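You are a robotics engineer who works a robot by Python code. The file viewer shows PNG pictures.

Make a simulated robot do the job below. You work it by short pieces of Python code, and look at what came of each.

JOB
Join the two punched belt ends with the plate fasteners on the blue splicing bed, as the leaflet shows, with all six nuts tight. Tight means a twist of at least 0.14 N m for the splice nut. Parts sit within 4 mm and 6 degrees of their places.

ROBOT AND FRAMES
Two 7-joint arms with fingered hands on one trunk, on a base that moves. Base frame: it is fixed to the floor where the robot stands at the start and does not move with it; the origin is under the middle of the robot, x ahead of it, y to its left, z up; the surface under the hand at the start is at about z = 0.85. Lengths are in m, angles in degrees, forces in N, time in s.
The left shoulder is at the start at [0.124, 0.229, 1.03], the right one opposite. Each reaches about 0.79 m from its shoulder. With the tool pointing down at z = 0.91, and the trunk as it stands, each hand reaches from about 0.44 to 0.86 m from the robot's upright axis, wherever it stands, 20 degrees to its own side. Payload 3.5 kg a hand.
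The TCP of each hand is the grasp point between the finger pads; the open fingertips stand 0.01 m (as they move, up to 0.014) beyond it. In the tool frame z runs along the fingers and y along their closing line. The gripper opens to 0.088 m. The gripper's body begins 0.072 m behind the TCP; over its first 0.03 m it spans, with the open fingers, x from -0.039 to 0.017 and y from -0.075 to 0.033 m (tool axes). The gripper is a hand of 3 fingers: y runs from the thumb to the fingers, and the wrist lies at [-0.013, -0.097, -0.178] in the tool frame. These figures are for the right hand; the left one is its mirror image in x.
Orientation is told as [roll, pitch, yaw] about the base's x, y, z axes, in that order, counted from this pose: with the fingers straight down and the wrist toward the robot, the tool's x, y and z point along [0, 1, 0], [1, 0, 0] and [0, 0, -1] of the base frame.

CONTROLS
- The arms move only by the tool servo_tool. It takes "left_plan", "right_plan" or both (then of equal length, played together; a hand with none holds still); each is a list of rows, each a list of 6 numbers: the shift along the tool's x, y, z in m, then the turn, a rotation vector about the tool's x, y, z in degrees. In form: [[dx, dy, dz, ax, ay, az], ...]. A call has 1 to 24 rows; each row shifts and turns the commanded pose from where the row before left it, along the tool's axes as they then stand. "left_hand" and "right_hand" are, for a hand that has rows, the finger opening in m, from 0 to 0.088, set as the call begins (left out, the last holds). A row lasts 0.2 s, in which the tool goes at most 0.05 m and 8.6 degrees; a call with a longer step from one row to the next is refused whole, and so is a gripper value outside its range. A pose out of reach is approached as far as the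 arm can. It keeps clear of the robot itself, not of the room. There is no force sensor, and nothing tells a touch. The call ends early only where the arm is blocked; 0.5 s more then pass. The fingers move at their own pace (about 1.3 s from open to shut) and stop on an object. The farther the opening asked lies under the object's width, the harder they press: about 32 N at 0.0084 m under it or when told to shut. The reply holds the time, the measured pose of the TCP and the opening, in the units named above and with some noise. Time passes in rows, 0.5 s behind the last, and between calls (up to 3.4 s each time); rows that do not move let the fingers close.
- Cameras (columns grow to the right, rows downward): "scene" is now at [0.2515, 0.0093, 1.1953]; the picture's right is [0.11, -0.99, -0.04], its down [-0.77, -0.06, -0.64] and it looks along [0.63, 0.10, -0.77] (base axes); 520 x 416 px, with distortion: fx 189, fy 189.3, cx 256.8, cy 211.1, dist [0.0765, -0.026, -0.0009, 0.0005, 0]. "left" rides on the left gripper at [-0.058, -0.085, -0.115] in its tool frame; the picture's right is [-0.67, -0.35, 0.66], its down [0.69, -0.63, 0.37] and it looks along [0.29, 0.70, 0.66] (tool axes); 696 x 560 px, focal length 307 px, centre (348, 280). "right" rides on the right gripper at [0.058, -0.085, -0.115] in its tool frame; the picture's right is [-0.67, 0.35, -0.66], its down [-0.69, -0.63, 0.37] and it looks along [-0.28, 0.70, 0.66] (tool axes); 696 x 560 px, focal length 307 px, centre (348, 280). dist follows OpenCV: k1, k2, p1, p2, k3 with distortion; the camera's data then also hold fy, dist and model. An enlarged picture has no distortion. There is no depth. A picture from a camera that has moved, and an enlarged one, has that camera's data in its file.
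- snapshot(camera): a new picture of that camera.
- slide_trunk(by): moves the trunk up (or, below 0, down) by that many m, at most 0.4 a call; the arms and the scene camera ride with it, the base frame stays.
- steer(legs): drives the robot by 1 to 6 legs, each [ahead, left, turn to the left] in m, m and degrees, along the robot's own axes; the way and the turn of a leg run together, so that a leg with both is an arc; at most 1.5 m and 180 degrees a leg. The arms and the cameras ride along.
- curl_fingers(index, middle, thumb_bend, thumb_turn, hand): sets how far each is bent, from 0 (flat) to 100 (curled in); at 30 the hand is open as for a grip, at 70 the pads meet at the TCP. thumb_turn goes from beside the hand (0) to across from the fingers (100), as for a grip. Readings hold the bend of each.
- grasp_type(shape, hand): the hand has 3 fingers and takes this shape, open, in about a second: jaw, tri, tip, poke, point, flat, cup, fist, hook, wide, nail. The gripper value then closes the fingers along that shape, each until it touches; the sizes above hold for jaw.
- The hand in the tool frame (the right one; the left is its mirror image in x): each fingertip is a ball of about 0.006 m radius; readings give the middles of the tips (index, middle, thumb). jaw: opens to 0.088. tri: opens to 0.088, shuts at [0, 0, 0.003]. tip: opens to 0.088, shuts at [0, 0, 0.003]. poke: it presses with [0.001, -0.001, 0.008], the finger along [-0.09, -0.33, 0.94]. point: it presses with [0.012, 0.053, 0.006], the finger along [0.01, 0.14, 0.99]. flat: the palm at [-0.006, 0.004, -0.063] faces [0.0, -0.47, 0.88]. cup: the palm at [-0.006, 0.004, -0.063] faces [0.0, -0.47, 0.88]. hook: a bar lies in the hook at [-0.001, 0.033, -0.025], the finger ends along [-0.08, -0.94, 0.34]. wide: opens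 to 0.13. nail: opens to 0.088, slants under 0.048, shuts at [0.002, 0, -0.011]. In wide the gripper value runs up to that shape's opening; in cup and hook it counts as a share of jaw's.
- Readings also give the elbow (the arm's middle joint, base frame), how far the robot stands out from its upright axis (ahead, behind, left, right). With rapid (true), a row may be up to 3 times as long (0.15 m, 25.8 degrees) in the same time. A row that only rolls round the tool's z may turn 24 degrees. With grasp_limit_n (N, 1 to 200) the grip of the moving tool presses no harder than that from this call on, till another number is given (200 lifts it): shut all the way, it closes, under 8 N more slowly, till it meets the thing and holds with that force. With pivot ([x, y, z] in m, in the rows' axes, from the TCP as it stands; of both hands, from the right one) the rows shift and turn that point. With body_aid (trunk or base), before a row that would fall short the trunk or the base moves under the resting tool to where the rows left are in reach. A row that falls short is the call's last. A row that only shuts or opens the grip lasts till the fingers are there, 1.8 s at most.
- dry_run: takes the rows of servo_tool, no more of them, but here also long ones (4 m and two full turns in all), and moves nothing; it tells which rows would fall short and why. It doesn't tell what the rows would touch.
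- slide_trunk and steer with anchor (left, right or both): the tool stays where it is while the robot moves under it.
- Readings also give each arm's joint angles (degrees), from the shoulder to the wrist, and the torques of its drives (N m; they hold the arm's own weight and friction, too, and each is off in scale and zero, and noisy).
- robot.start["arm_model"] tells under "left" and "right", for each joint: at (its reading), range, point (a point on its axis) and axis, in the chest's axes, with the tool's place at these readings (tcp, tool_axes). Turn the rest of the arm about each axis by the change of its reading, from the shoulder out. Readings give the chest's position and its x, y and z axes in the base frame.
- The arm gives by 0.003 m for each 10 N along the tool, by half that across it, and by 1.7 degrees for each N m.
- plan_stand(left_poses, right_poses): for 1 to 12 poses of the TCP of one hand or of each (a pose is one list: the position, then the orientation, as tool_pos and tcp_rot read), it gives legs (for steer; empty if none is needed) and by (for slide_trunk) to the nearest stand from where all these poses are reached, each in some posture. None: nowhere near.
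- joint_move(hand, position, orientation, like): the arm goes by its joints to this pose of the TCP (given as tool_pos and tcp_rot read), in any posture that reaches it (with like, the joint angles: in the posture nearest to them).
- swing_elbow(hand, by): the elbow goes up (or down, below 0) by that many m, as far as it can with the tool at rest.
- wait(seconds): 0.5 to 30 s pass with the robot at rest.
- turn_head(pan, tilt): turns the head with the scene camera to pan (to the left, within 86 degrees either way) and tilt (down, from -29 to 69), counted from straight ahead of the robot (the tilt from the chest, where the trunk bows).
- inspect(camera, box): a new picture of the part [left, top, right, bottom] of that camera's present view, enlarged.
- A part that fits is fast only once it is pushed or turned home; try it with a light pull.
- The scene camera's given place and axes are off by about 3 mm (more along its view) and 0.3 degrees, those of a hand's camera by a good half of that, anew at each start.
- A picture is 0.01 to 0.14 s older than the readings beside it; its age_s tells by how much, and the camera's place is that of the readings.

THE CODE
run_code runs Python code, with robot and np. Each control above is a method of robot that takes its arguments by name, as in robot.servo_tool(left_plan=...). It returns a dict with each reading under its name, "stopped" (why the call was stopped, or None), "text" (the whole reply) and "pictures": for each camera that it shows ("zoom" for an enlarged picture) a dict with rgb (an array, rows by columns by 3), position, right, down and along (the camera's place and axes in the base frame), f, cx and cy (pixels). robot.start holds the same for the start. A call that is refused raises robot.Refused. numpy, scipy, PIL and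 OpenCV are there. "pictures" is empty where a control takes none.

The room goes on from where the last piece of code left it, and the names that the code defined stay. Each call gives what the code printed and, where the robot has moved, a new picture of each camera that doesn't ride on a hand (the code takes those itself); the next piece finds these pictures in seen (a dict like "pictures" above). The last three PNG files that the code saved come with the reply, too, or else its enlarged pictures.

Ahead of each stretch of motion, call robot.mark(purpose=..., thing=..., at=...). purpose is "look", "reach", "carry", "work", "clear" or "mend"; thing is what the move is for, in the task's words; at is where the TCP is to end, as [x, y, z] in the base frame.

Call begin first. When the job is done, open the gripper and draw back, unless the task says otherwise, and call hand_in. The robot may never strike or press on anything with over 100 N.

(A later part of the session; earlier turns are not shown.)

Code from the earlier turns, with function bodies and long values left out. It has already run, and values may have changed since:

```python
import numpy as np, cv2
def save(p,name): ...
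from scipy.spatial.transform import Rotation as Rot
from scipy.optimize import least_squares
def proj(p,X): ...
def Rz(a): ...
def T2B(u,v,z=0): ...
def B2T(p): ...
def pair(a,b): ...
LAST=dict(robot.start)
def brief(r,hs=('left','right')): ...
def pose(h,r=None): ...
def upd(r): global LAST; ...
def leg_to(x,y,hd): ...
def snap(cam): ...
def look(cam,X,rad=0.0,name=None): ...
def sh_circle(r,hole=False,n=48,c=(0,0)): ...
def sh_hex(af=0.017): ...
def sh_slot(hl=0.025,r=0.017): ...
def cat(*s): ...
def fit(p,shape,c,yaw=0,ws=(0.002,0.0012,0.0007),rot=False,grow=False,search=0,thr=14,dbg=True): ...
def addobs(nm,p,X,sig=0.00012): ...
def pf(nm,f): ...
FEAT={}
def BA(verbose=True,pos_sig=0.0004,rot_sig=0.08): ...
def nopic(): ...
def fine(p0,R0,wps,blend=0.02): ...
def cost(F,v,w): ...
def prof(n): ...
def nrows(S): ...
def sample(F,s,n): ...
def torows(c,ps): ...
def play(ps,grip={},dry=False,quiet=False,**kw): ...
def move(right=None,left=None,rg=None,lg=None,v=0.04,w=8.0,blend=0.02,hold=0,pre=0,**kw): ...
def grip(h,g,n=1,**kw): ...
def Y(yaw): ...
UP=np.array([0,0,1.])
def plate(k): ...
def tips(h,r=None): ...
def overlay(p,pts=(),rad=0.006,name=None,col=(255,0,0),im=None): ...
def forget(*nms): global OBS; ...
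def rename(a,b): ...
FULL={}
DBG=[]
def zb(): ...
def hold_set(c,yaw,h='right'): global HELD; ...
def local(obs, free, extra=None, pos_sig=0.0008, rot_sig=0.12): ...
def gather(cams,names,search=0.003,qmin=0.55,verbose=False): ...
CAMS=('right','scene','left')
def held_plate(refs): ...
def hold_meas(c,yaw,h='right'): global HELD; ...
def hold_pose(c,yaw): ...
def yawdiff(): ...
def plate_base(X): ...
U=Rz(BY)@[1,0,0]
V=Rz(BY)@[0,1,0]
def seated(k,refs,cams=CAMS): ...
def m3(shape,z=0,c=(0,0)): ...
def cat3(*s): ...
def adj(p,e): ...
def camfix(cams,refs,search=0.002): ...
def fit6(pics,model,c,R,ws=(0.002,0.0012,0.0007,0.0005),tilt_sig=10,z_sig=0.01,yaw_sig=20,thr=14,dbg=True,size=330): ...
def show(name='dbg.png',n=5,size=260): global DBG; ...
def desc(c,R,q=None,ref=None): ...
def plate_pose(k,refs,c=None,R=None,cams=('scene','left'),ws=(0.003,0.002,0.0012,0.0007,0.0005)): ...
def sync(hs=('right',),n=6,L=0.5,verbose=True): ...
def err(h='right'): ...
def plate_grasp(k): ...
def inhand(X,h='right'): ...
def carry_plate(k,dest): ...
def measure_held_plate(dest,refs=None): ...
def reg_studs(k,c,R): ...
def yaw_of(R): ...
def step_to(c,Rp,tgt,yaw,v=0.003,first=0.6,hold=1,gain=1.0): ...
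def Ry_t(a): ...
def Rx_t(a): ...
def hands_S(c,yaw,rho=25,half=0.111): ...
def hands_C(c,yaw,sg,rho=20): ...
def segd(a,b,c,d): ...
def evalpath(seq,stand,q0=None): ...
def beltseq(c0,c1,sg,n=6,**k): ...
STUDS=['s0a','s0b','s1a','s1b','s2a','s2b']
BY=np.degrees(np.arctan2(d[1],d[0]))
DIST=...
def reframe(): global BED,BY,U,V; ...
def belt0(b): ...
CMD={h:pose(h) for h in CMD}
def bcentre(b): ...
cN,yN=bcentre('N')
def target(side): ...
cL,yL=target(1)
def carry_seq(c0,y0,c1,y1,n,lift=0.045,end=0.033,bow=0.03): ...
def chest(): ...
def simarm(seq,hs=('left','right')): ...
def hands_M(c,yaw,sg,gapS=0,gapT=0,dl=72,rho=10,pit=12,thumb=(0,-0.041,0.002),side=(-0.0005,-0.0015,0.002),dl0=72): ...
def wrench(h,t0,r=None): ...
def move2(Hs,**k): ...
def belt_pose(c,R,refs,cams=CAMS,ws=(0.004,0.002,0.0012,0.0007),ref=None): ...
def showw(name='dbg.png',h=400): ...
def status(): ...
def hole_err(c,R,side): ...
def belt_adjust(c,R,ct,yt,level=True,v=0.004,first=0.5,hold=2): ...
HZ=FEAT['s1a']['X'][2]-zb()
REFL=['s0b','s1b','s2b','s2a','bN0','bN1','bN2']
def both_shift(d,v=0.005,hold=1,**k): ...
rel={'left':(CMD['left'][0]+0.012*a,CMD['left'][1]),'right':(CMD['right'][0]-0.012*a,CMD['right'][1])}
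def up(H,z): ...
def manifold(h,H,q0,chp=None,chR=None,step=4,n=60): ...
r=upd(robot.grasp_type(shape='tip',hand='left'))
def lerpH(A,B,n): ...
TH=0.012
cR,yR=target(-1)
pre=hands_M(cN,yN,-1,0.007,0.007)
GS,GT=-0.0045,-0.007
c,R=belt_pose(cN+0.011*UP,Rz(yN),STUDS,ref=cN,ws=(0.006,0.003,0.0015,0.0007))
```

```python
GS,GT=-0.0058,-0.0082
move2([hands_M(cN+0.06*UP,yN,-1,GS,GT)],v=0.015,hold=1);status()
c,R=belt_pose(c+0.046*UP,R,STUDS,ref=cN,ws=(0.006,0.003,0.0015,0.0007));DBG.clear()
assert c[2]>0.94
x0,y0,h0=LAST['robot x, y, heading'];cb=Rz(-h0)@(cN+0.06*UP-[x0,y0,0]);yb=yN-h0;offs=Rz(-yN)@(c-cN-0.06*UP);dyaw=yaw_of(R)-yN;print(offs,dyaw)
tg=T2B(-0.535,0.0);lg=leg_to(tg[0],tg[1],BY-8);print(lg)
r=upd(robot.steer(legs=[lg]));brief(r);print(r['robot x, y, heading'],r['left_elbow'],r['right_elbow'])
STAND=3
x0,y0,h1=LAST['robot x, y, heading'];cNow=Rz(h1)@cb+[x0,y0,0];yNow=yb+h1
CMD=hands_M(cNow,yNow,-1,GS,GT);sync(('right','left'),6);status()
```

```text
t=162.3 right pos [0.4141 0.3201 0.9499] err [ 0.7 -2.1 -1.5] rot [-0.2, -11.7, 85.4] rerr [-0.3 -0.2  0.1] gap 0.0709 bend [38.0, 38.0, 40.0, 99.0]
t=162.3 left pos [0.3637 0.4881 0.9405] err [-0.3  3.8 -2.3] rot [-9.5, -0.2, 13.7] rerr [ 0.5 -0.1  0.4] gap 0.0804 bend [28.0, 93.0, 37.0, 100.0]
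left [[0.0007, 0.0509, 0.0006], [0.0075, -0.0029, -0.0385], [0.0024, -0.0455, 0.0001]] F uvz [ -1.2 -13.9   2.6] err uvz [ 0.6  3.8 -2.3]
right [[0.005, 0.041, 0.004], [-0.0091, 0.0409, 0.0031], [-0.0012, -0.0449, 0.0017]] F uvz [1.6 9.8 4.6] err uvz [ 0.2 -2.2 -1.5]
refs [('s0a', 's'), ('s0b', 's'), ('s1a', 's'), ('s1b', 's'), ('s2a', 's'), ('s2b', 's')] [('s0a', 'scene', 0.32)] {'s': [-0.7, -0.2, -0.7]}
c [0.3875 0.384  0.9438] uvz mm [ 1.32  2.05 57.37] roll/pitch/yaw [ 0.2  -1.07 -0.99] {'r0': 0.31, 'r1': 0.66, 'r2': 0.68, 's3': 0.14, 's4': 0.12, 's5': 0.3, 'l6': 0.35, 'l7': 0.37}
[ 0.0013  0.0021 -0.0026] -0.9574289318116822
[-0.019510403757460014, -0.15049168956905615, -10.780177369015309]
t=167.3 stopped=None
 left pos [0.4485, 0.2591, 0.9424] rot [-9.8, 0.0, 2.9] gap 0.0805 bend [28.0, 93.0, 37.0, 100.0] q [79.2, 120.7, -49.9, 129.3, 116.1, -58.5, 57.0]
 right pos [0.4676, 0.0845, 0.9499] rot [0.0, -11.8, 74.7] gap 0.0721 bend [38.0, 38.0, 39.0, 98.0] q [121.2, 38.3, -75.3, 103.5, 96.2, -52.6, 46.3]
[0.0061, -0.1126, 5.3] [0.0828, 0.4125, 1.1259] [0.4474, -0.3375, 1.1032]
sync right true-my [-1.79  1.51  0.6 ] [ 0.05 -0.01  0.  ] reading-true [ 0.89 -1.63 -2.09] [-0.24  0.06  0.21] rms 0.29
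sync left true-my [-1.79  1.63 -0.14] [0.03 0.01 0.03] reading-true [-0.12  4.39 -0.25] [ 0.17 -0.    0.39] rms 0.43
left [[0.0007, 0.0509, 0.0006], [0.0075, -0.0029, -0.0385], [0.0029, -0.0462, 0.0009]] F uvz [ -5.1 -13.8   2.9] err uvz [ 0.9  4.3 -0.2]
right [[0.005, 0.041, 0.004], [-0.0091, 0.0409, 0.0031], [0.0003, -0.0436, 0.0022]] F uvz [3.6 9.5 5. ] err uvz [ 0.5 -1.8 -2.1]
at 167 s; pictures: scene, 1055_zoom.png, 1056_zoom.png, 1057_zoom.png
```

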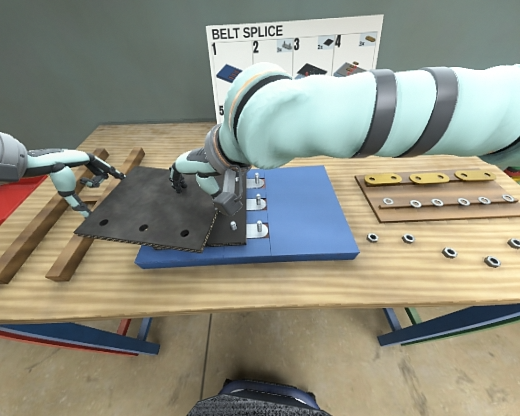

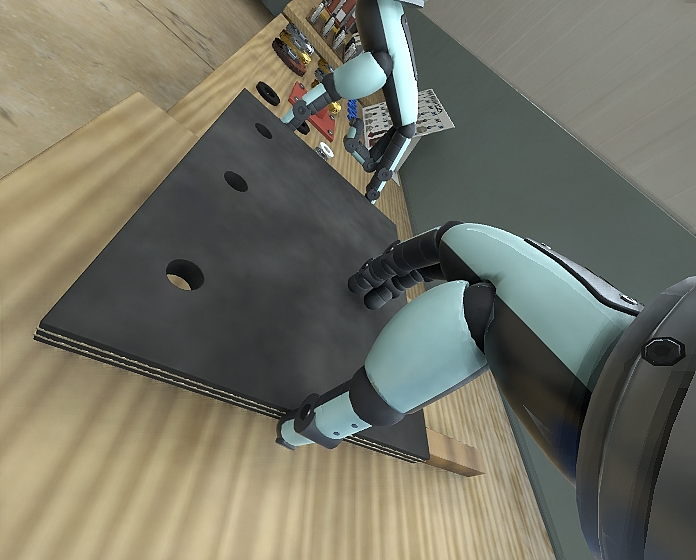

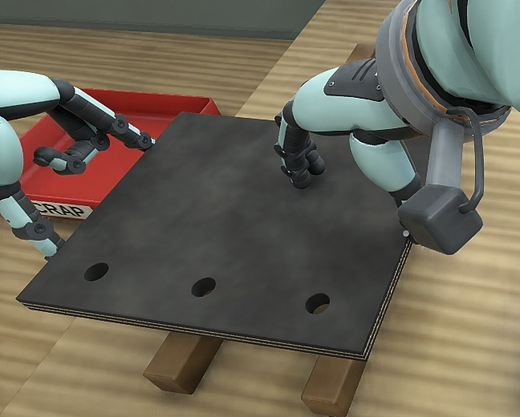

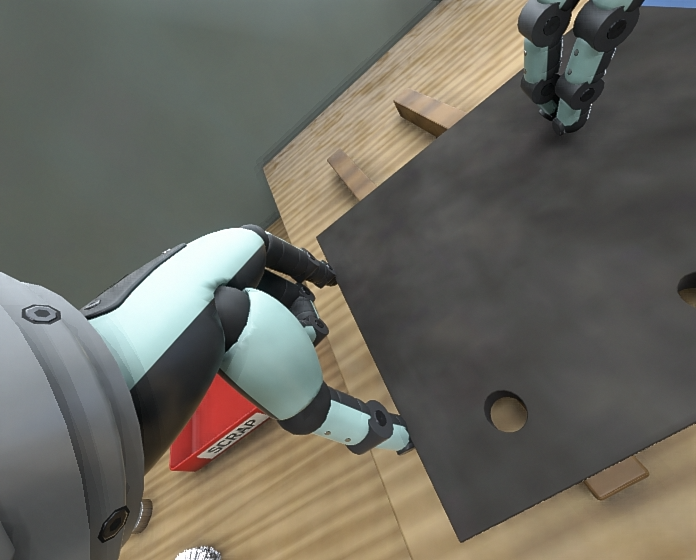

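```python
sh=np.array([-0.0018,0.0015,0]);cNow=cNow+sh
names=['n0','n1','n2','n3','w0','w1','w2','w3','w4','t0','t1','t2','s0b','s1b','s2b','s0a']
for n in names:
    if n[0]=='n':FEAT[n]['shape']=sh_hex(0.0165);FEAT[n]['rot']=[0]
o,fs=gather(['scene'],names,0.008,0.5,False);show(n=8,size=150)
for n,p_,x in o:print(n,((x-FEAT[n]['X'])*1e3).round(1),round(fs['scene',n]['q'],2),end='; ');addobs(n,p_,x)
print();BA(['s0a','s0b','s1b','s2b'],pos_sig=0.0006,rot_sig=0.1);reframe()
cR,yR=target(-1)
aim=cR-Rz(yR)@(offs*[1,1,0])
Hs=[hands_M(c_,y_,-1,GS,GT,dl=72+28*(y_-yNow)/(yR-yNow)) for c_,y_ in carry_seq(cNow,yNow,aim,yR-dyaw,19,lift=0,end=0.039,bow=-0.0)]
Hs.append(Hs[-1]);ps={h:[H[h] for H in Hs] for h in CMD}
r=play(ps,dry=True);simarm(Hs)
```

```text
n0 [0.  2.4 0. ] 0.96; n1 [0.2 2.3 0. ] 0.96; n2 [0.2 2.3 0. ] 1.0; n3 [0.5 2.  0. ] 1.0; w0 [0.1 2.6 0. ] 0.84; w1 [0.2 2.7 0. ] 0.98; w2 [0.4 2.7 0. ] 0.96; w3 [0.3 2.7 0. ] 0.92; w4 [0.6 2.7 0. ] 0.96; t0 [0.2 2.7 0. ] 0.53; t1 [0.3 2.9 0. ] 0.64; t2 [0.1 3.2 0. ] 0.59; s0b [-0.4  2.   0. ] 1.0; s1b [-0.3  2.3  0. ] 1.0; s2b [-0.2  2.3  0. ] 0.98; s0a [0.1 2.1 0. ] 1.0; 
BA n=206 rms 0.069 max 0.26 [] reading noise 0.29 0.028
scene [-0.56 -2.17  0.62] [-0.1  -0.02 -0.02] +- [0.49 0.7  0.84]
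left [ 1.43 -1.6  -2.82] [-0.09 -0.08 -0.15] +- [0.7  0.58 0.78]
right [-0.98 -0.61  1.41] [-0.22 -0.05 -0.02] +- [0.68 0.54 0.76]
{0: array([1.57, 4.43, 0.5 ]), 1: array([3.02, 2.03, 0.66]), 2: array([-0. ,  2. ,  0.1])}
s0a [0.452  0.0239 0.9075] [0.81 0.84 0.97] 12.8
s0b [ 0.4632 -0.0248  0.9075] [0.79 0.84 0.97] 12.8
s1b [ 0.5318 -0.0086  0.9075] [0.8  0.89 0.97] 12.8
s2b [0.5992 0.0084 0.9075] [0.81 0.96 0.98] 12.8
[0.5253 0.0158] 13.427489949207578 0.8796056124171107
DRY 20 every row is in reach
left fingertips at the last pose, as now bent (base frame): [[0.658, -0.09, 0.926], [0.658, -0.034, 0.964], [0.636, 0.005, 0.926]]
right fingertips at the last pose, as now bent (base frame): [[0.517, -0.056, 0.94], [0.522, -0.069, 0.941], [0.443, -0.095, 0.924]]
1  l e0 elbow uv [-0.31  0.49] z 1.11 q [ 80 114 -48 127 117 -62  55] r e0 elbow uv [-0.16 -0.33] z 1.11 q [121  41 -76 107  93 -54  52]
4  l e0 elbow uv [-0.25  0.48] z 1.08 q [ 82 101 -47 120 119 -68  49] r e0 elbow uv [-0.17 -0.35] z 1.11 q [122  46 -76 114  88 -58  66]
7  l e0 elbow uv [-0.18  0.44] z 1.05 q [ 87  84 -47 109 122 -76  39] r e0 elbow uv [-0.18 -0.38] z 1.12 q [123  51 -77 122  84 -65  82]
10  l e0 elbow uv [-0.12  0.38] z 1.02 q [ 92  67 -48  94 126 -84  26] r e0 elbow uv [-0.19 -0.39] z 1.13 q [124  54 -78 128  84 -74  97]
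13  l e0 elbow uv [-0.08  0.3 ] z 1.01 q [ 96  50 -47  77 130 -94  14] r e0 elbow uv [-0.2 -0.4] z 1.13 q [125  56 -79 132  85 -83 109]
16  l e0 elbow uv [-0.07  0.22] z 1.00 q [  99   34  -38   59  129 -107    6] r e0 elbow uv [-0.2 -0.4] z 1.14 q [125  57 -81 133  86 -89 117]
19  l e0 elbow uv [-0.07  0.18] z 1.00 q [ 101   27  -34   49  127 -112    1] r e0 elbow uv [-0.2 -0.4] z 1.13 q [125  57 -81 133  87 -92 121]
at 173 s; pictures: scene, dbg.png
```

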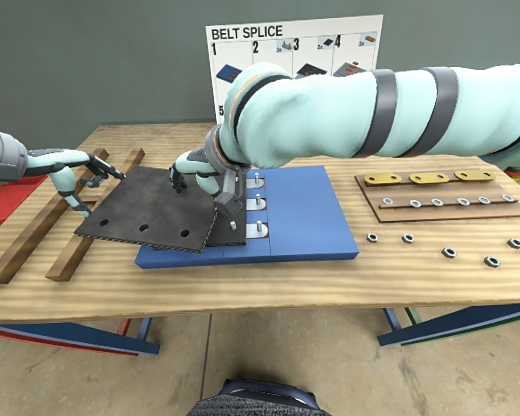

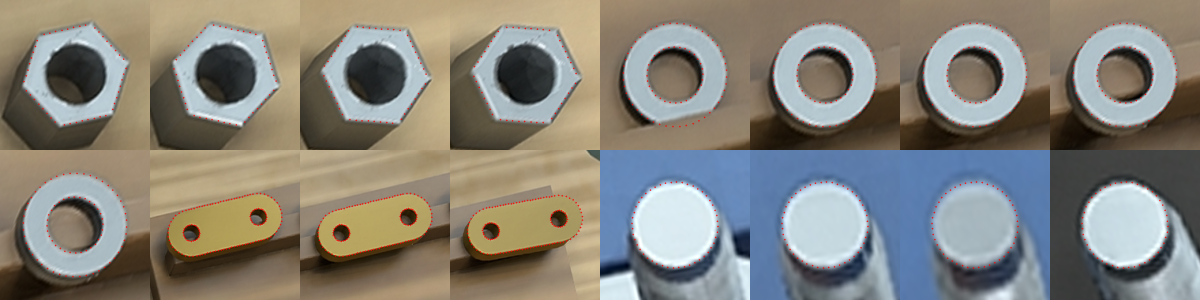

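```python
play(ps);status()
REFR=['s0a','s1a','s2a','s2b','s0b','s1b','n0','n1','w0','w1','t0']
c,R=belt_pose(cR+0.036*UP,Rz(yR),REFR,cams=CAMS,ref=cR,ws=(0.008,0.004,0.002,0.0012,0.0007));showw(h=400);hole_err(c,R,-1)
```

```text
t=179.6 left pos [ 0.6478 -0.0397  0.9262] err [ 2.5  1.  -0.8] rot [-10.0, 0.1, -74.6] rerr [0.1 0.  0.7] gap 0.0802 bend [30.0, 93.0, 37.0, 100.0]
t=179.6 right pos [ 0.4771 -0.078   0.9334] err [-4.5 -0.4 -2.2] rot [0.2, -11.5, 24.5] rerr [-0.   0.5  0.2] gap 0.0721 bend [38.0, 38.0, 38.0, 98.0]
left [[0.0004, 0.0497, 0.0015], [0.0075, -0.0029, -0.0385], [0.0047, -0.0463, -0.0001]] F uvz [-17.8   2.5   8.6] err uvz [ 2.7  0.4 -0.8]
right [[0.005, 0.041, 0.004], [-0.0091, 0.0409, 0.0031], [0.0006, -0.0421, 0.0025]] F uvz [26.2  5.4 -6.6] err uvz [-4.5  0.7 -2.2]
refs [('s0a', 'r'), ('s1a', 'r'), ('s2a', 'r'), ('w0', 'r'), ('t0', 'r'), ('s0a', 's'), ('s1a', 's'), ('s2a', 's'), ('s2b', 'l'), ('n1', 'l'), ('w0', 'l'), ('w1', 'l')] [] {'l': [1.2, -0.9, -0.2], 'r': [1.2, -0.8, -0.4], 's': [0.0, -0.1, 0.0]}
c [ 0.5455 -0.065   0.9274] uvz mm [ 0.24  1.64 35.78] roll/pitch/yaw [  0.28  -0.93 -89.12] {'r0': 0.31, 'r1': 0.45, 'r2': 0.53, 's3': 0.25, 's4': 0.25, 's5': 0.49, 'l6': 0.34, 'l7': 0.31}
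0 hole-stud uvz [-0.2   0.53  6.61]
1 hole-stud uvz [-0.66  1.75  6.93]
2 hole-stud uvz [-0.12  2.02  7.26]
at 181 s; pictures: scene, dbg.png
```

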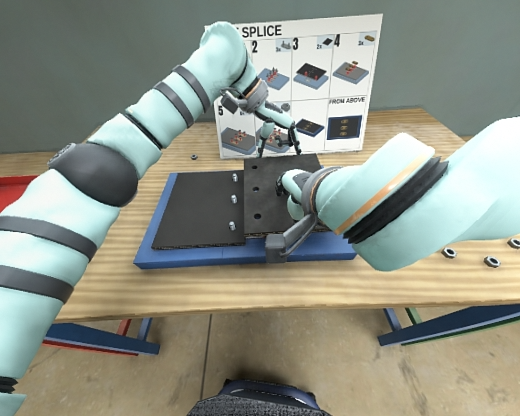

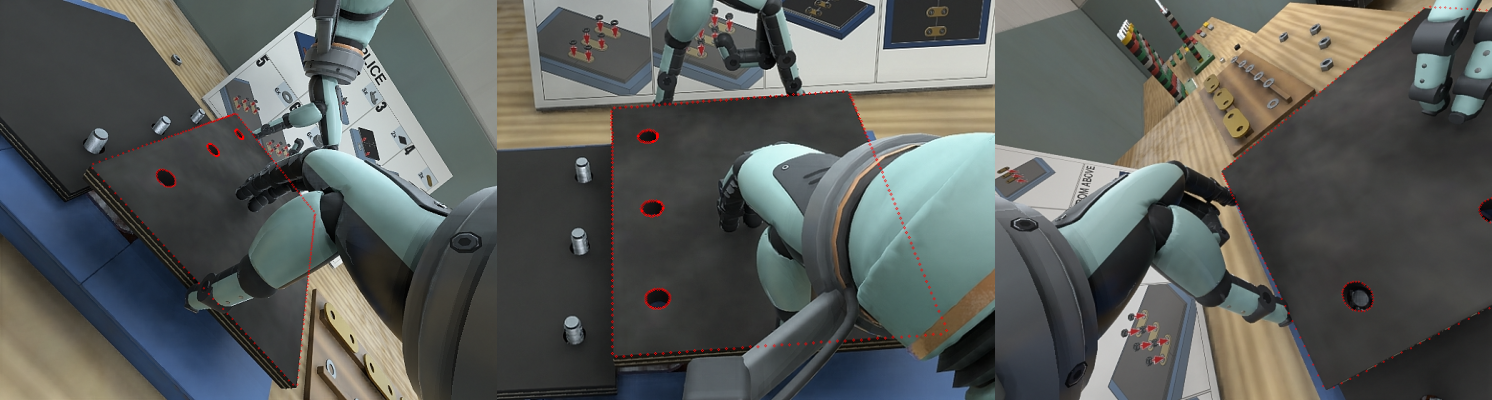

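```python
t1=cR+(HZ+0.002)*UP
belt_adjust(c,R,t1,yR);status()
c,R=belt_pose(t1,Rz(yR),REFR,ref=cR,ws=(0.003,0.0015,0.0007));DBG.clear();hole_err(c,R,-1)
look('left',FEAT['s2b']['X'],0.012,'a.png');
```

```text
t=182.0 right pos [ 0.479  -0.0803  0.928 ] err [-2.7 -1.6 -2.1] rot [1.0, -11.4, 23.4] rerr [-0.2  0.4 -0.1] gap 0.0732 bend [38.0, 38.0, 36.0, 99.0]
t=182.0 left pos [ 0.6492 -0.0425  0.9211] err [3.5 0.9 0.5] rot [-10.5, 1.3, -75.2] rerr [0.3 0.3 0.7] gap 0.0818 bend [30.0, 93.0, 36.0, 100.0]
left [[0.0004, 0.0497, 0.0015], [0.0075, -0.0029, -0.0385], [0.0035, -0.0469, 0.001]] F uvz [-17.3   3.7   9.6] err uvz [3.6 0.1 0.5]
right [[0.005, 0.041, 0.004], [-0.0091, 0.0409, 0.0031], [-0.0012, -0.0439, 0.0028]] F uvz [25.7  4.9 -6.9] err uvz [-3.  -0.9 -2.1]
refs [('s0a', 'r'), ('s1a', 'r'), ('s2a', 'r'), ('w0', 'r'), ('t0', 'r'), ('s0a', 's'), ('s1a', 's'), ('s2a', 's'), ('s2b', 'l'), ('n1', 'l'), ('w0', 'l'), ('w1', 'l'), ('t0', 'l')] [] {'l': [0.0, -1.3, -1.0], 'r': [0.8, -0.5, -0.6], 's': [0.0, -0.1, 0.0]}
c [ 0.5458 -0.0693  0.92  ] uvz mm [-0.44 -2.6  28.35] roll/pitch/yaw [  0.39   0.01 -89.95] {'r0': 0.09, 'r1': 0.1, 'r2': 0.32, 's3': 0.11, 's4': 0.07, 's5': 0.25, 'l6': 0.13, 'l7': 0.11}
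0 hole-stud uvz [-0.01 -2.47  0.03]
1 hole-stud uvz [-0.46 -2.27  0.49]
2 hole-stud uvz [ 0.09 -3.03  0.95]
at 185 s; pictures: scene, a.png
```

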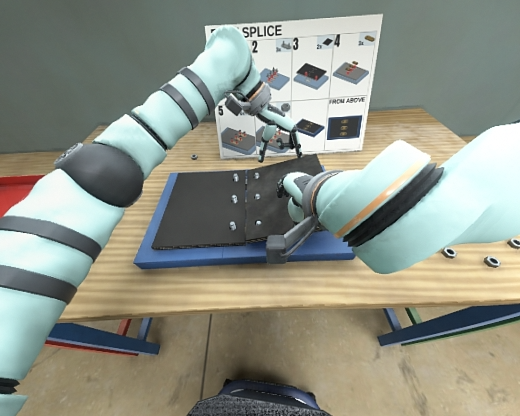

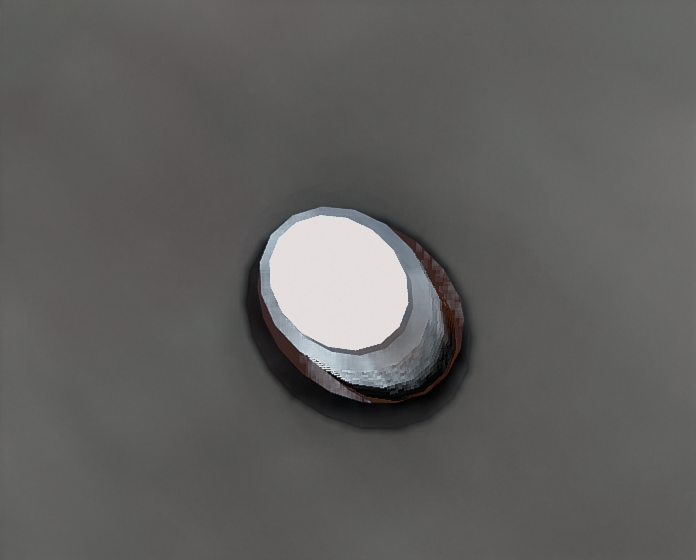

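```python
look('scene',cR+0.015*UP+0.04*V,0.15,'a.png');save(FULL['right'],'b.png');save(FULL['left'],'c.png')
```

```text
at 185 s; pictures: a.png, b.png, c.png
```

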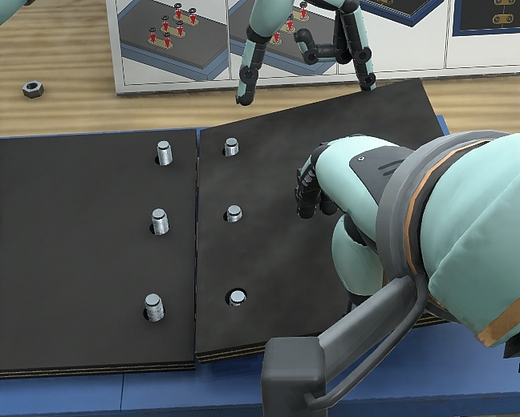

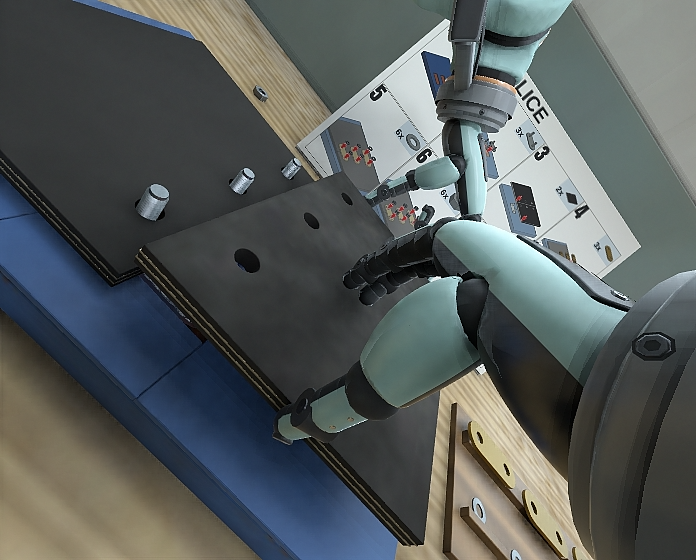

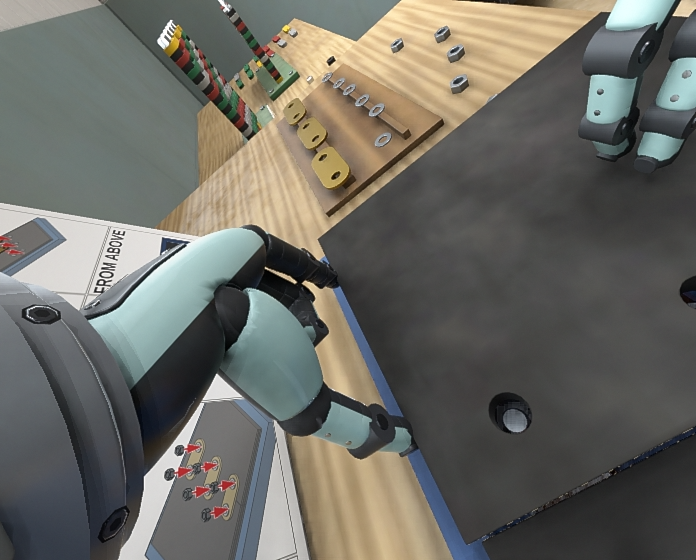

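```python
FULL={}
E,_=camfix(CAMS,REFR)
ps_=adj(look('scene',cR+0.015*UP+0.04*V,0.15),E['scene'])
print(proj(ps_,FEAT['s2b']['X']))
obsp=[((199,128),[-0.0848,0.105,0]),((421,78),[0.0848,0.105,0]),((196,353),[-0.0848,-0.105,0]),((238,297),[-0.06,-0.07,0]),((234,215),[-0.06,0,0])]
def rs(x):
    Rn=Rz(yR)@Rot.from_rotvec(x[3:]).as_matrix();return np.concatenate([proj(ps_,cR+x[:3]+Rn@np.array(P))-uv for uv,P in obsp]+[x[:2]*500])
x=least_squares(rs,[0,0,0.025,0,-0.15,0]).x;print(x,rs(x).round(1))
c,R=belt_pose(cR+x[:3],Rz(yR)@Rot.from_rotvec(x[3:]).as_matrix(),REFR,ref=cR,ws=(0.004,0.002,0.0012,0.0007));showw(h=450);hole_err(c,R,-1)
print('corners z above bed',[((c+R@[a,b,-TH])[2]-zb()).round(4) for a in (-0.0848,0.0848) for b in (-0.105,0.105)])
print('tips in belt',[(R.T@(t-c)*1e3).round(1) for t in np.vstack([tips('left')[[0,2]],tips('right')])])
```

```text
refs [('s0a', 'r'), ('s1a', 'r'), ('s2a', 'r'), ('s2b', 'r'), ('s0b', 'r'), ('s1b', 'r'), ('w0', 'r'), ('t0', 'r'), ('s0a', 's'), ('s1a', 's'), ('s2a', 's'), ('s2b', 's'), ('s0b', 's'), ('s1b', 's'), ('s2b', 'l'), ('n1', 'l'), ('w0', 'l'), ('w1', 'l')] [('s0a', 'right', 0.28), ('s2a', 'right', 0.87), ('s2b', 'right', 0.9), ('t0', 'right', 0.28), ('s1a', 'scene', 0.35), ('s2a', 'scene', 0.29), ('s1b', 'scene', 0.33), ('n1', 'left', 0.27)] {'l': [-0.2, 1.6, 0.4], 'r': [0.6, -0.4, 0.1], 's': [0.6, -0.6, 0.0]}
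[230.8744 141.1688]
[-0.0006  0.0011  0.0249 -0.0496 -0.2042  0.0052] [ 0.6  0.1 -0.5  0.2  0.1  0.9 -0.2 -0.4  0.3 -1.  -0.3  0.6]
refs [('s0a', 'r'), ('s1a', 'r'), ('s2a', 'r'), ('s2b', 'r'), ('s0b', 'r'), ('s1b', 'r'), ('w0', 'r'), ('t0', 'r'), ('s0a', 's'), ('s1a', 's'), ('s2a', 's'), ('s2b', 's'), ('s0b', 's'), ('s1b', 's'), ('s2b', 'l'), ('n1', 'l'), ('w0', 'l'), ('w1', 'l')] [('s0a', 'right', 0.28), ('s2a', 'right', 0.87), ('s2b', 'right', 0.9), ('t0', 'right', 0.28), ('s1a', 'scene', 0.35), ('s2a', 'scene', 0.29), ('s1b', 'scene', 0.33), ('n1', 'left', 0.27)] {'l': [-0.2, 1.6, 0.5], 'r': [0.6, -0.4, 0.1], 's': [0.6, -0.6, 0.0]}
c [ 0.5459 -0.0641  0.9156] uvz mm [ 0.82  2.36 23.99] roll/pitch/yaw [ -2.91 -13.1  -89.47] {'r0': 0.26, 'r1': 0.43, 'r2': 0.62, 's3': 0.25, 's4': 0.17, 's5': 0.35, 'l6': 0.25, 'l7': 0.24}
0 hole-stud uvz [  0.19  -1.58 -13.67]
1 hole-stud uvz [ -0.34  -1.61 -17.15]
2 hole-stud uvz [  0.12  -2.58 -20.63]
corners z above bed [np.float64(0.0103), np.float64(-0.0001), np.float64(0.0487), np.float64(0.0383)]
tips in belt [array([ 52.8, 106.7,  -4. ]), array([-40.8, 107.2,  20. ]), array([ -8.1, -30.1,  17.5]), array([  5.7, -27.9,  15. ]), array([   7.7, -110.3,   -6.4])]
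at 185 s; pictures: dbg.png
```

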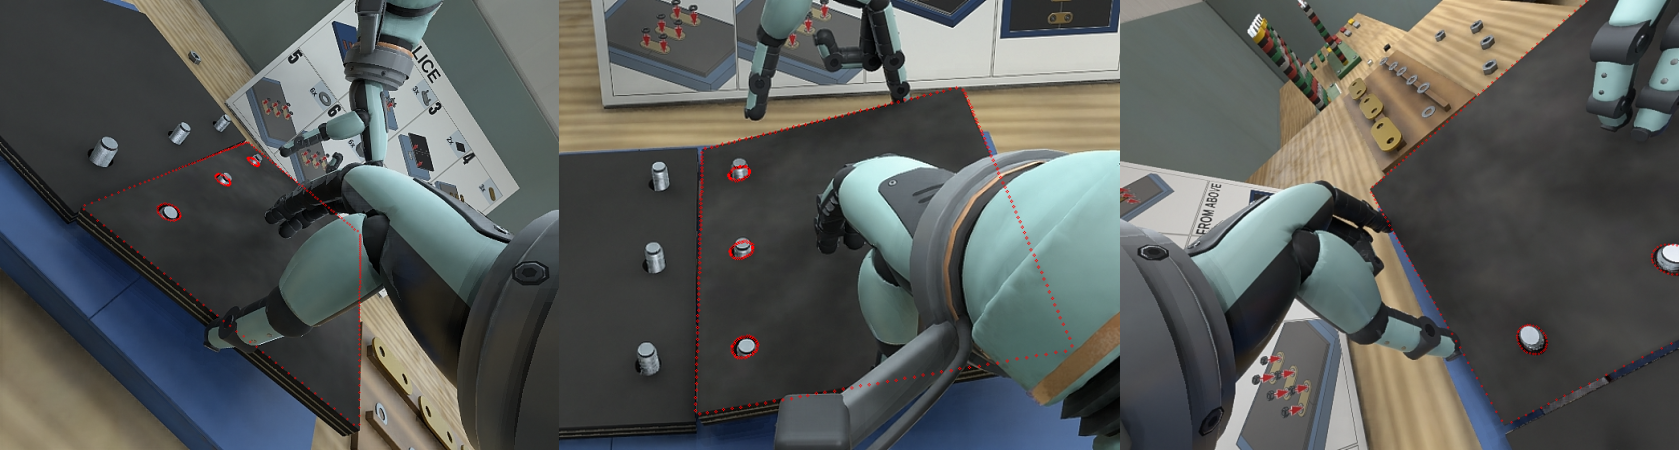

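```python
ct=cR+0.0003*U+0.0003*UP;Rt=Rz(yR);dR=Rt@R.T;W={}
for h,i,f in (('left',0,0.6),('right',2,0.0)):
    t=tips(h)[i];tn=ct+dR@(t-c);p,Q=CMD[h];Rf=Rot.from_rotvec(Rot.from_matrix(dR).as_rotvec()*f).as_matrix()
    W[h]=(tn+Rf@(p-t),Rf@Q);print(h,Rz(-BY)@(tn-t)*1e3,tn[2]-zb())
move2([W],v=0.005,hold=1,dry=True)
robot.mark(purpose='carry',thing='second belt end',at=W['right'][0].tolist())
move2([W],v=0.005,hold=1);status()
c,R=belt_pose(ct,Rt,REFR,ref=cR,ws=(0.005,0.002,0.0012,0.0007));showw(h=450);hole_err(c,R,-1)
```

```text
left [ -0.421   -2.0749 -30.4925] 0.00832692614739916
right [ -0.3785  -1.8931 -31.061 ] 0.005891339059685086
DRY 10 every row is in reach
left fingertips at the last pose, as now bent (base frame): [[0.657, -0.092, 0.888], [0.659, -0.046, 0.934], [0.633, -0.002, 0.903]]
right fingertips at the last pose, as now bent (base frame): [[0.517, -0.06, 0.904], [0.523, -0.073, 0.904], [0.444, -0.096, 0.887]]
t=187.6 right pos [ 0.4787 -0.0811  0.898 ] err [-3.1 -0.5 -1. ] rot [1.1, -11.2, 23.3] rerr [-0.2  0.7 -0.2] gap 0.0716 bend [38.0, 38.0, 38.0, 99.0]
t=187.6 left pos [ 0.649  -0.0475  0.8975] err [ 3.2 -1.2  0.8] rot [-8.3, 8.9, -74.3] rerr [ 0.2 -0.1  1.4] gap 0.0818 bend [33.0, 93.0, 30.0, 97.0]
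left [[0.0, 0.0458, 0.0028], [0.0075, -0.0029, -0.0385], [0.0005, -0.0506, 0.0011]] F uvz [-19.9   8.8   9.8] err uvz [ 2.9 -1.9  0.8]
right [[0.005, 0.041, 0.004], [-0.0091, 0.0409, 0.0031], [-0.0001, -0.0419, 0.0027]] F uvz [25.3  3.1 -9.9] err uvz [-3.1  0.3 -1. ]
refs [('s0a', 'r'), ('s1a', 'r'), ('s0b', 'r'), ('s1b', 'r'), ('w0', 'r'), ('s0a', 's'), ('s1a', 's'), ('s2a', 's'), ('s2b', 's'), ('s0b', 's'), ('s1b', 's'), ('s2b', 'l'), ('n1', 'l'), ('w0', 'l'), ('w1', 'l'), ('t0', 'l')] [('s1a', 'scene', 0.3), ('s2a', 'scene', 0.28), ('s1b', 'scene', 0.3), ('n1', 'left', 0.34), ('t0', 'left', 0.48)] {'l': [-0.1, 0.4, -0.1], 'r': [-0.6, 1.2, 0.8], 's': [-0.1, -0.4, 0.3]}
c [ 0.5458 -0.0675  0.892 ] uvz mm [ 0.01 -0.85  0.37] roll/pitch/yaw [  0.01  -0.18 -89.79] {'r0': 0.27, 'r1': 0.4, 'r2': 0.64, 's3': 0.23, 's4': 0.18, 's5': 0.42, 'l6': 0.3, 'l7': 0.35}
0 hole-stud uvz [  0.2   -0.96 -27.68]
1 hole-stud uvz [ -0.25  -0.56 -27.69]
2 hole-stud uvz [  0.3   -1.13 -27.7 ]
at 189 s; pictures: scene, dbg.png
```

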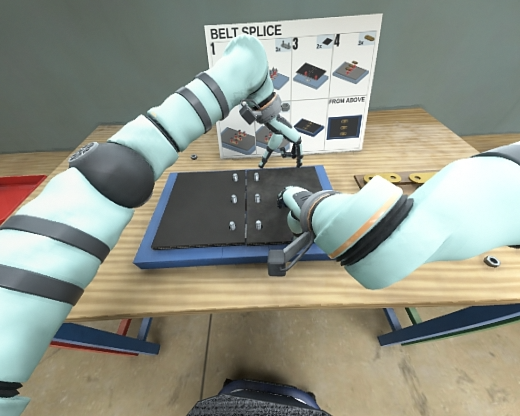

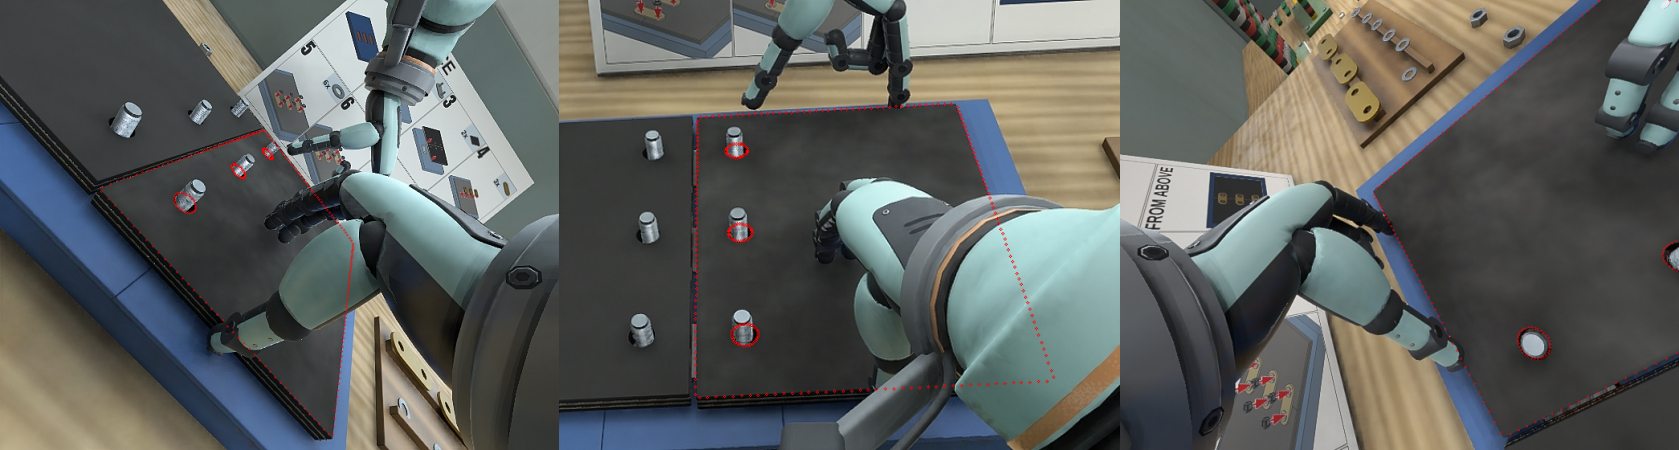

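```python
a=Rz(yR)@[0,1,0]
rel={'left':(CMD['left'][0]+0.013*a,CMD['left'][1]),'right':(CMD['right'][0]-0.013*a,CMD['right'][1])}
def top_grasp(k):
    F=FEAT['t%d'%k];R=Y(F['yaw']);return F['X']-0.002*UP-R@[-0.001,0,0.002],R
g,Rg=top_grasp(0)
LP=(T2B(-0.02,0.26,0.975),Y(BY-70))
robot.mark(purpose='clear',thing='second belt end',at=up(rel,0.05)['right'][0].tolist())
move2([rel],v=0.005)
wr=[up(rel,0.055)['right'],(g+0.06*UP,Rg),(g+0.022*UP,Rg)];wl=[up(rel,0.075)['left'],LP]
r=move(right=wr,left=wl,dry=True);assert 'every row is in reach' in r['text']
robot.mark(purpose='reach',thing='top plate 1',at=g.tolist())
move(right=wr,left=wl,rg=0.052,v=0.035,blend=0.025,hold=1)
print(LAST['right_fingertips'],LAST['left_elbow'],LAST['right_elbow'])
save(snap('left'),'a.png');save(snap('right'),'b.png')
```

```text
t=190.9 right pos [ 0.4693 -0.0843  0.8993] err [ 0.2 -0.6  0.3] rot [0.9, -11.7, 23.6] rerr [-0.1  0.1  0.1] gap 0.0686 bend [38.0, 38.0, 40.0, 99.0]
t=190.9 left pos [ 0.6579 -0.0438  0.897 ] err [-0.5 -0.6  0.3] rot [-8.6, 9.1, -75.9] rerr [ 0.3  0.2 -0.1] gap 0.0818 bend [31.0, 93.0, 33.0, 97.0]
DRY 13 every row is in reach
left fingertips at the last pose, as now bent (base frame): [[0.472, 0.224, 0.973], [0.45, 0.271, 1.014], [0.418, 0.306, 0.974]]
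right fingertips at the last pose, as now bent (base frame): [[0.709, -0.271, 0.889], [0.712, -0.285, 0.89], [0.632, -0.295, 0.891]]
t=194.9 right pos [ 0.6713 -0.2868  0.8923] err [ 0.6 -1.  -0.7] rot [0.1, 0.0, 13.0] rerr [ 0.1  0.  -0. ] gap 0.0531 bend [46.0, 47.0, 46.0, 100.0]
t=194.9 left pos [0.4429 0.2651 0.9751] err [-2.6  1.   0.1] rot [-0.1, -0.1, -56.5] rerr [-0.1  0.   0.1] gap 0.0795 bend [32.0, 93.0, 33.0, 97.0]
[[0.005, 0.0325, 0.0035], [-0.0087, 0.0325, 0.004], [0.0, -0.0313, 0.0034]] [0.121, 0.4183, 1.1114] [0.373, -0.522, 1.1031]
at 195 s; pictures: scene, a.png, b.png
```

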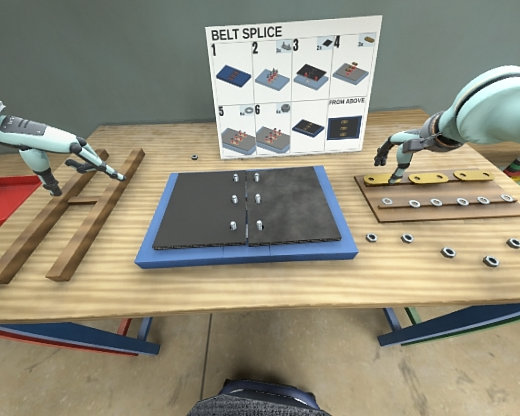

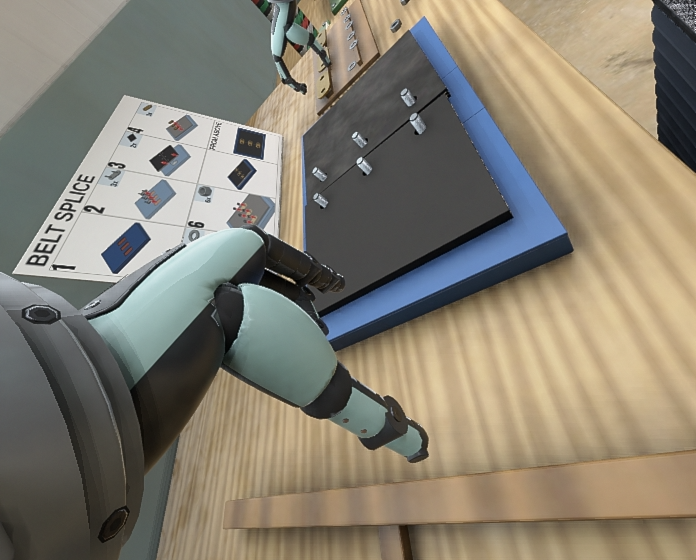

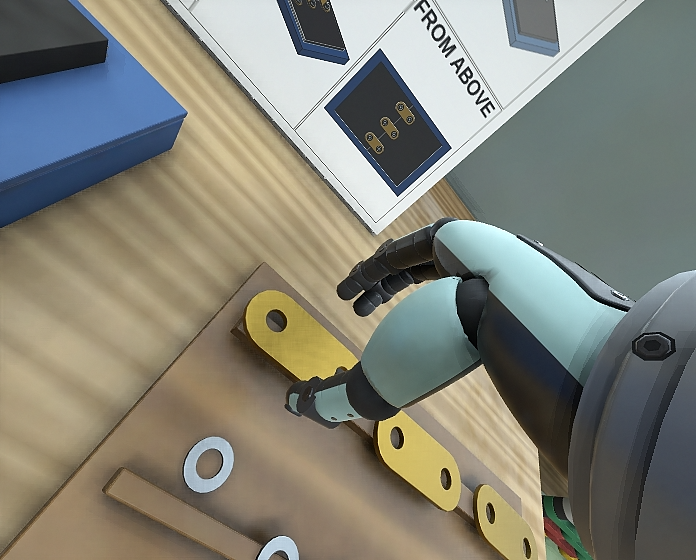

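```python
def renew(names,tag):
    global DIST
    for n in names:
        rename(n,tag+n)
    DIST+= [((tag+a if a in names else a),(tag+b if b in names else b),d,s) for a,b,d,s in DIST if a in names or b in names]
renew(STUDS,'o1_')
o1,_=gather(CAMS,['n0','n1','w0','w1','w2','t1','t2'],0.003);DBG.clear();o2,fs=gather(('scene','left'),STUDS,0.003,0.7);DBG.clear()
for n,p_,x in o1+o2:addobs(n,p_,x)
print([(n,p_['cam'][0]) for n,p_,x in o1+o2])
BA(['t0','t1','t2','w0','w1'],pos_sig=0.0006,rot_sig=0.1);reframe()
for n in STUDS:print(n,(B2T(FEAT[n]['X'])*1e3).round(2),FEAT[n]['X'][2].round(4))
MTOP=m3(cat(sh_slot(),sh_circle(0.006,True,24,(0,0.025)),sh_circle(0.006,True,24,(0,-0.025))))
p=look('right',FEAT['t1']['X'],0.05);f=fit(p,cat(sh_circle(0.006,True,24,(0,0.025)),sh_circle(0.006,True,24,(0,-0.025))),FEAT['t1']['X'],FEAT['t1']['yaw'],rot=[0],grow=True);pf('holes',f)
f=fit(p,sh_slot(),FEAT['t1']['X'],FEAT['t1']['yaw'],rot=[0],grow=True);pf('outline',f)
p=look('right',FEAT['t0']['X'],0.05);c,R,q=fit6([p],MTOP,FEAT['t0']['X'],Rz(FEAT['t0']['yaw']),tilt_sig=0.3,z_sig=0.0003);desc(c,R,q,FEAT['t0']['X']);print(inhand(c));show(size=300)
```

```text
[('w0', 'r'), ('n0', 's'), ('n1', 's'), ('w0', 's'), ('w1', 's'), ('w2', 's'), ('t1', 's'), ('t2', 's'), ('n1', 'l'), ('w0', 'l'), ('w1', 'l'), ('w2', 'l'), ('s0a', 's'), ('s0b', 's'), ('s1a', 's'), ('s1b', 's'), ('s2a', 's'), ('s2b', 's'), ('s0a', 'l'), ('s0b', 'l'), ('s1a', 'l'), ('s1b', 'l'), ('s2a', 'l'), ('s2b', 'l')]
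BA n=230 rms 0.070 max 0.25 [] reading noise 0.29 0.028
scene [-0.67 -2.23  0.69] [-0.1  -0.02 -0.01] +- [0.48 0.69 0.83]
left [ 1.41 -1.59 -2.76] [-0.1  -0.08 -0.14] +- [0.69 0.56 0.77]
right [-0.95 -0.6   1.5 ] [-0.21 -0.05 -0.02] +- [0.67 0.53 0.75]
{0: array([1.41, 4.91, 0.49]), 1: array([2.9 , 2.48, 0.66]), 2: array([-0.14,  2.44,  0.11])}
t0 [ 0.6708 -0.2862  0.8709] [0.54 0.58 0.98] 13.0
t1 [ 0.6878 -0.3864  0.8708] [0.58 0.6  0.99] 12.8
t2 [ 0.7127 -0.4867  0.8708] [0.65 0.65 0.99] 9.8
w0 [ 0.6062 -0.2905  0.8596] [0.53 0.54 0.97] 12.8
w1 [ 0.5988 -0.3368  0.8687] [0.55 0.55 0.97] 12.8
[0.5252 0.0164] 13.425821771256576 0.8796172933294921
s0a [-68.92  23.74] 0.9074
s0b [-69.46 -26.26] 0.9074
s1a [ 0.94 23.94] 0.9074
s1b [  0.68 -26.06] 0.9074
s2a [70.83 24.31] 0.9075
s2b [ 70.16 -25.67] 0.9075
holes [ 0.6876 -0.386   0.8708] yaw 13.53 g -0.06 q 0.94 rms 0.08
outline [ 0.6876 -0.3859  0.8708] yaw 13.53 g -0.30 q 0.90 rms 0.07
c [ 0.6712 -0.2863  0.8699] uvz mm [ 0.34 -0.13 -0.99] roll/pitch/yaw [-0.18  0.96 -0.01] {'r0': 0.58}
[ 0.5  0.  22.4]
at 203 s; pictures: dbg.png
```

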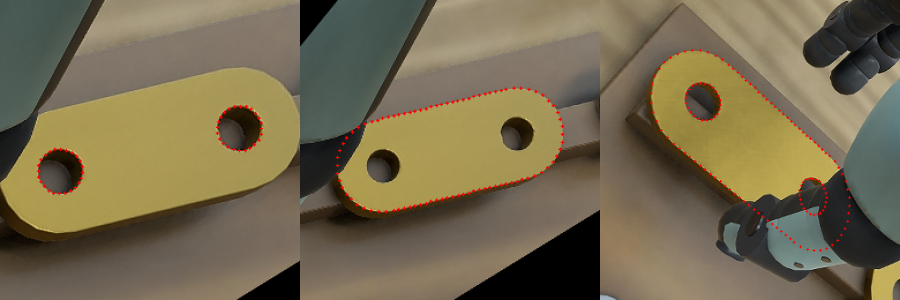

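```python
MTOP=m3(cat(sh_slot(r=0.0167),sh_circle(0.00605,True,24,(0,0.025)),sh_circle(0.00605,True,24,(0,-0.025))))
TOPP=(MTOP[0][:,:2],MTOP[1][:,:2])
for k in range(3):FEAT['t%d'%k]['shape']=TOPP
def top_grasp(k):
    F=FEAT['t%d'%k];R=Y(F['yaw']);return F['X']-0.0023*UP-R@[-0.001,0.0003,0.0025],R
g,Rg=top_grasp(0)
move(right=[(g,Rg)],v=0.012,hold=1)
grip('right',0.0,grasp_limit_n=7);print(LAST['right_fingertips'])
pics=[look(cam,FEAT['t0']['X'],0.05) for cam in CAMS];c,R,q=fit6(pics,MTOP,FEAT['t0']['X'],Rz(FEAT['t0']['yaw']));desc(c,R,q,FEAT['t0']['X']);print(inhand(c));show(size=330)
```

```text
t=205.3 right pos [ 0.672  -0.2846  0.871 ] err [ 1.7  0.7 -0.1] rot [0.1, 0.1, 13.0] rerr [ 0.1  0.1 -0. ] gap 0.0531 bend [46.0, 47.0, 46.0, 100.0]
t=206.8 right pos [ 0.6713 -0.2846  0.871 ] err [ 1.   0.7 -0.1] rot [0.1, 0.1, 13.0] rerr [ 0.1  0.1 -0. ] gap 0.0299 bend [58.0, 58.0, 55.0, 100.0]
[[0.0049, 0.0188, 0.0033], [-0.0088, 0.0198, 0.0029], [-0.0003, -0.0234, 0.0022]]
c [ 0.671  -0.2878  0.871 ] uvz mm [-0.21 -1.61  0.08] roll/pitch/yaw [-0.1   0.35  0.03] {'r0': 0.51, 's1': 0.3, 'l2': 0.84}
[-3.1 -1.   0. ]
at 207 s; pictures: scene, dbg.png
```

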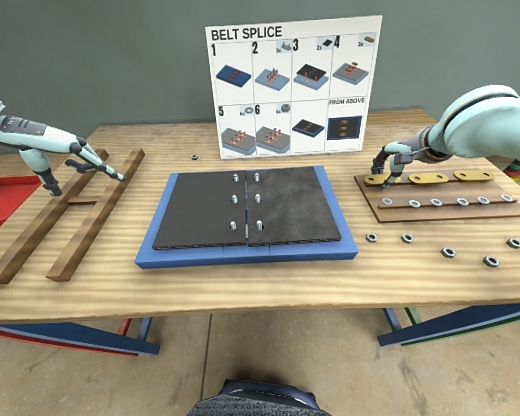

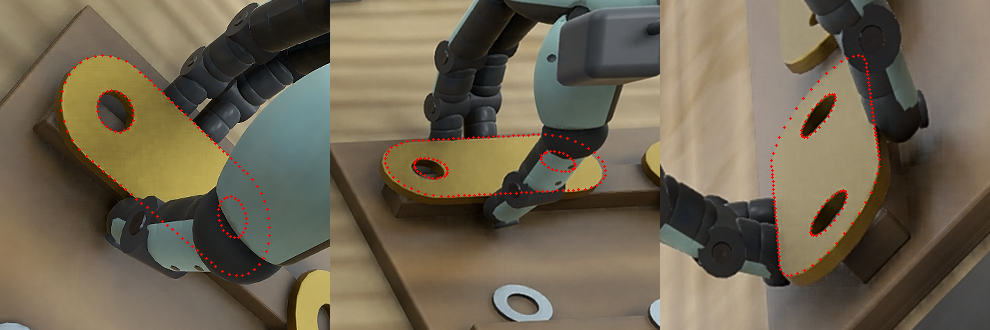

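```python
def stud_pair(k):
    c,y,_=pair(FEAT['s%da'%k]['X'],FEAT['s%db'%k]['X']);return c,y-90
def held_pose():
    p,R=pose('right');return p+R@HELD[0],R@HELD[1]
def measure(model,c,R,refs,rad,ref=None,cams=CAMS,ws=(0.003,0.0015,0.0008,0.0005),**k):
    E,_=camfix(cams,refs);pics=[]
    for cam in cams:
        p=look(cam,c,rad)
        if p is not None:pics.append(adj(p,E[cam]))
    c,R,q=fit6(pics,model,c,R,ws=ws,**k);desc(c,R,q,ref);return c,R,q
def carry_top(c,R,dest):
    hold_meas(c,yaw_of(R));sc,sy=stud_pair(dest);g2,R2=hold_pose(sc+0.009*UP,sy);p0,R0=CMD['right']
    robot.mark(purpose='carry',thing='top plate',at=(g2-0.017*UP).tolist())
    move(right=[(p0+0.062*UP,R0),(g2+0.018*UP,R2),(g2,R2)],v=0.035,blend=0.025,hold=2)
    c,R,q=measure(MTOP,*held_pose(),STUDS+['n0'],0.05,ref=sc);show(size=330);print('yaw err',yaw_of(R)-sy);return c,R
c,R=carry_top(c,R,2)
```

```text
t=210.4 right pos [0.5944 0.037  0.9161] err [ 0.1  1.7 -0.4] rot [0.1, 0.0, 12.3] rerr [0.1 0.  0.1] gap 0.0283 bend [58.0, 58.0, 55.0, 100.0]
refs [('s1a', 'r'), ('s1b', 'r'), ('s0a', 's'), ('s0b', 's'), ('s1a', 's'), ('s1b', 's'), ('n0', 's'), ('s0a', 'l'), ('s0b', 'l'), ('s1a', 'l'), ('s1b', 'l')] [] {'l': [0.7, 0.3, -0.3], 'r': [-0.4, -0.2, -0.6], 's': [-0.2, 0.0, -0.0]}
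c [0.5937 0.0341 0.9156] uvz mm [0.23 2.04 8.16] roll/pitch/yaw [ 1.38  0.6  -1.25] {'r0': 0.46, 's1': 0.86, 'l2': 0.73}
yaw err -0.49627246521901114
at 213 s; pictures: scene, dbg.png
```

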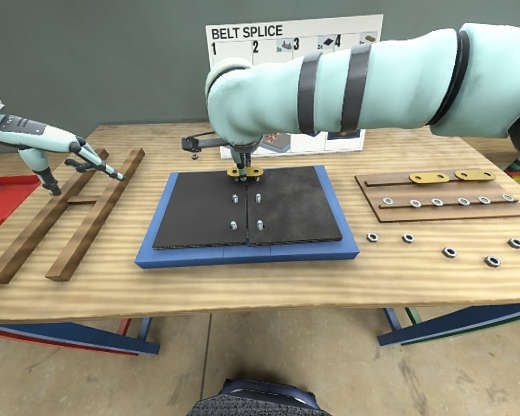

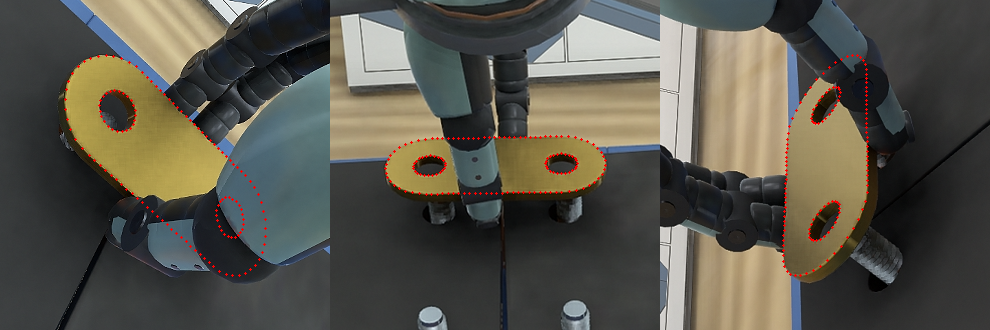

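```python
sc,sy=stud_pair(2)
step_to(c,R,sc+0.0035*UP,sy,first=0.7,hold=2)
c,R,q=measure(MTOP,sc+0.0035*UP,Rz(sy),STUDS+['n0'],0.05,ref=sc);show(size=330);print('yaw err',yaw_of(R)-sy)
```

```text
t=215.7 right pos [0.5938 0.0348 0.9114] err [-0.7  1.5 -0.4] rot [0.0, 0.1, 12.8] rerr [-0.   0.1  0.1] gap 0.0293 bend [58.0, 59.0, 55.0, 100.0]
refs [('s1a', 'r'), ('s1b', 'r'), ('s2a', 'r'), ('s0a', 's'), ('s0b', 's'), ('s1a', 's'), ('s1b', 's'), ('n0', 's'), ('s0a', 'l'), ('s0b', 'l'), ('s1a', 'l'), ('s1b', 'l')] [] {'l': [0.7, 0.2, -0.3], 'r': [0.4, 0.6, -0.6], 's': [0.1, 0.0, 0.0]}
c [0.5935 0.0318 0.9114] uvz mm [-0.46 -0.16  3.95] roll/pitch/yaw [ 1.42 -1.05 -0.13] {'r0': 0.5, 's1': 0.85, 'l2': 0.75}
yaw err 0.6267904935692421
at 218 s; pictures: scene, dbg.png
```

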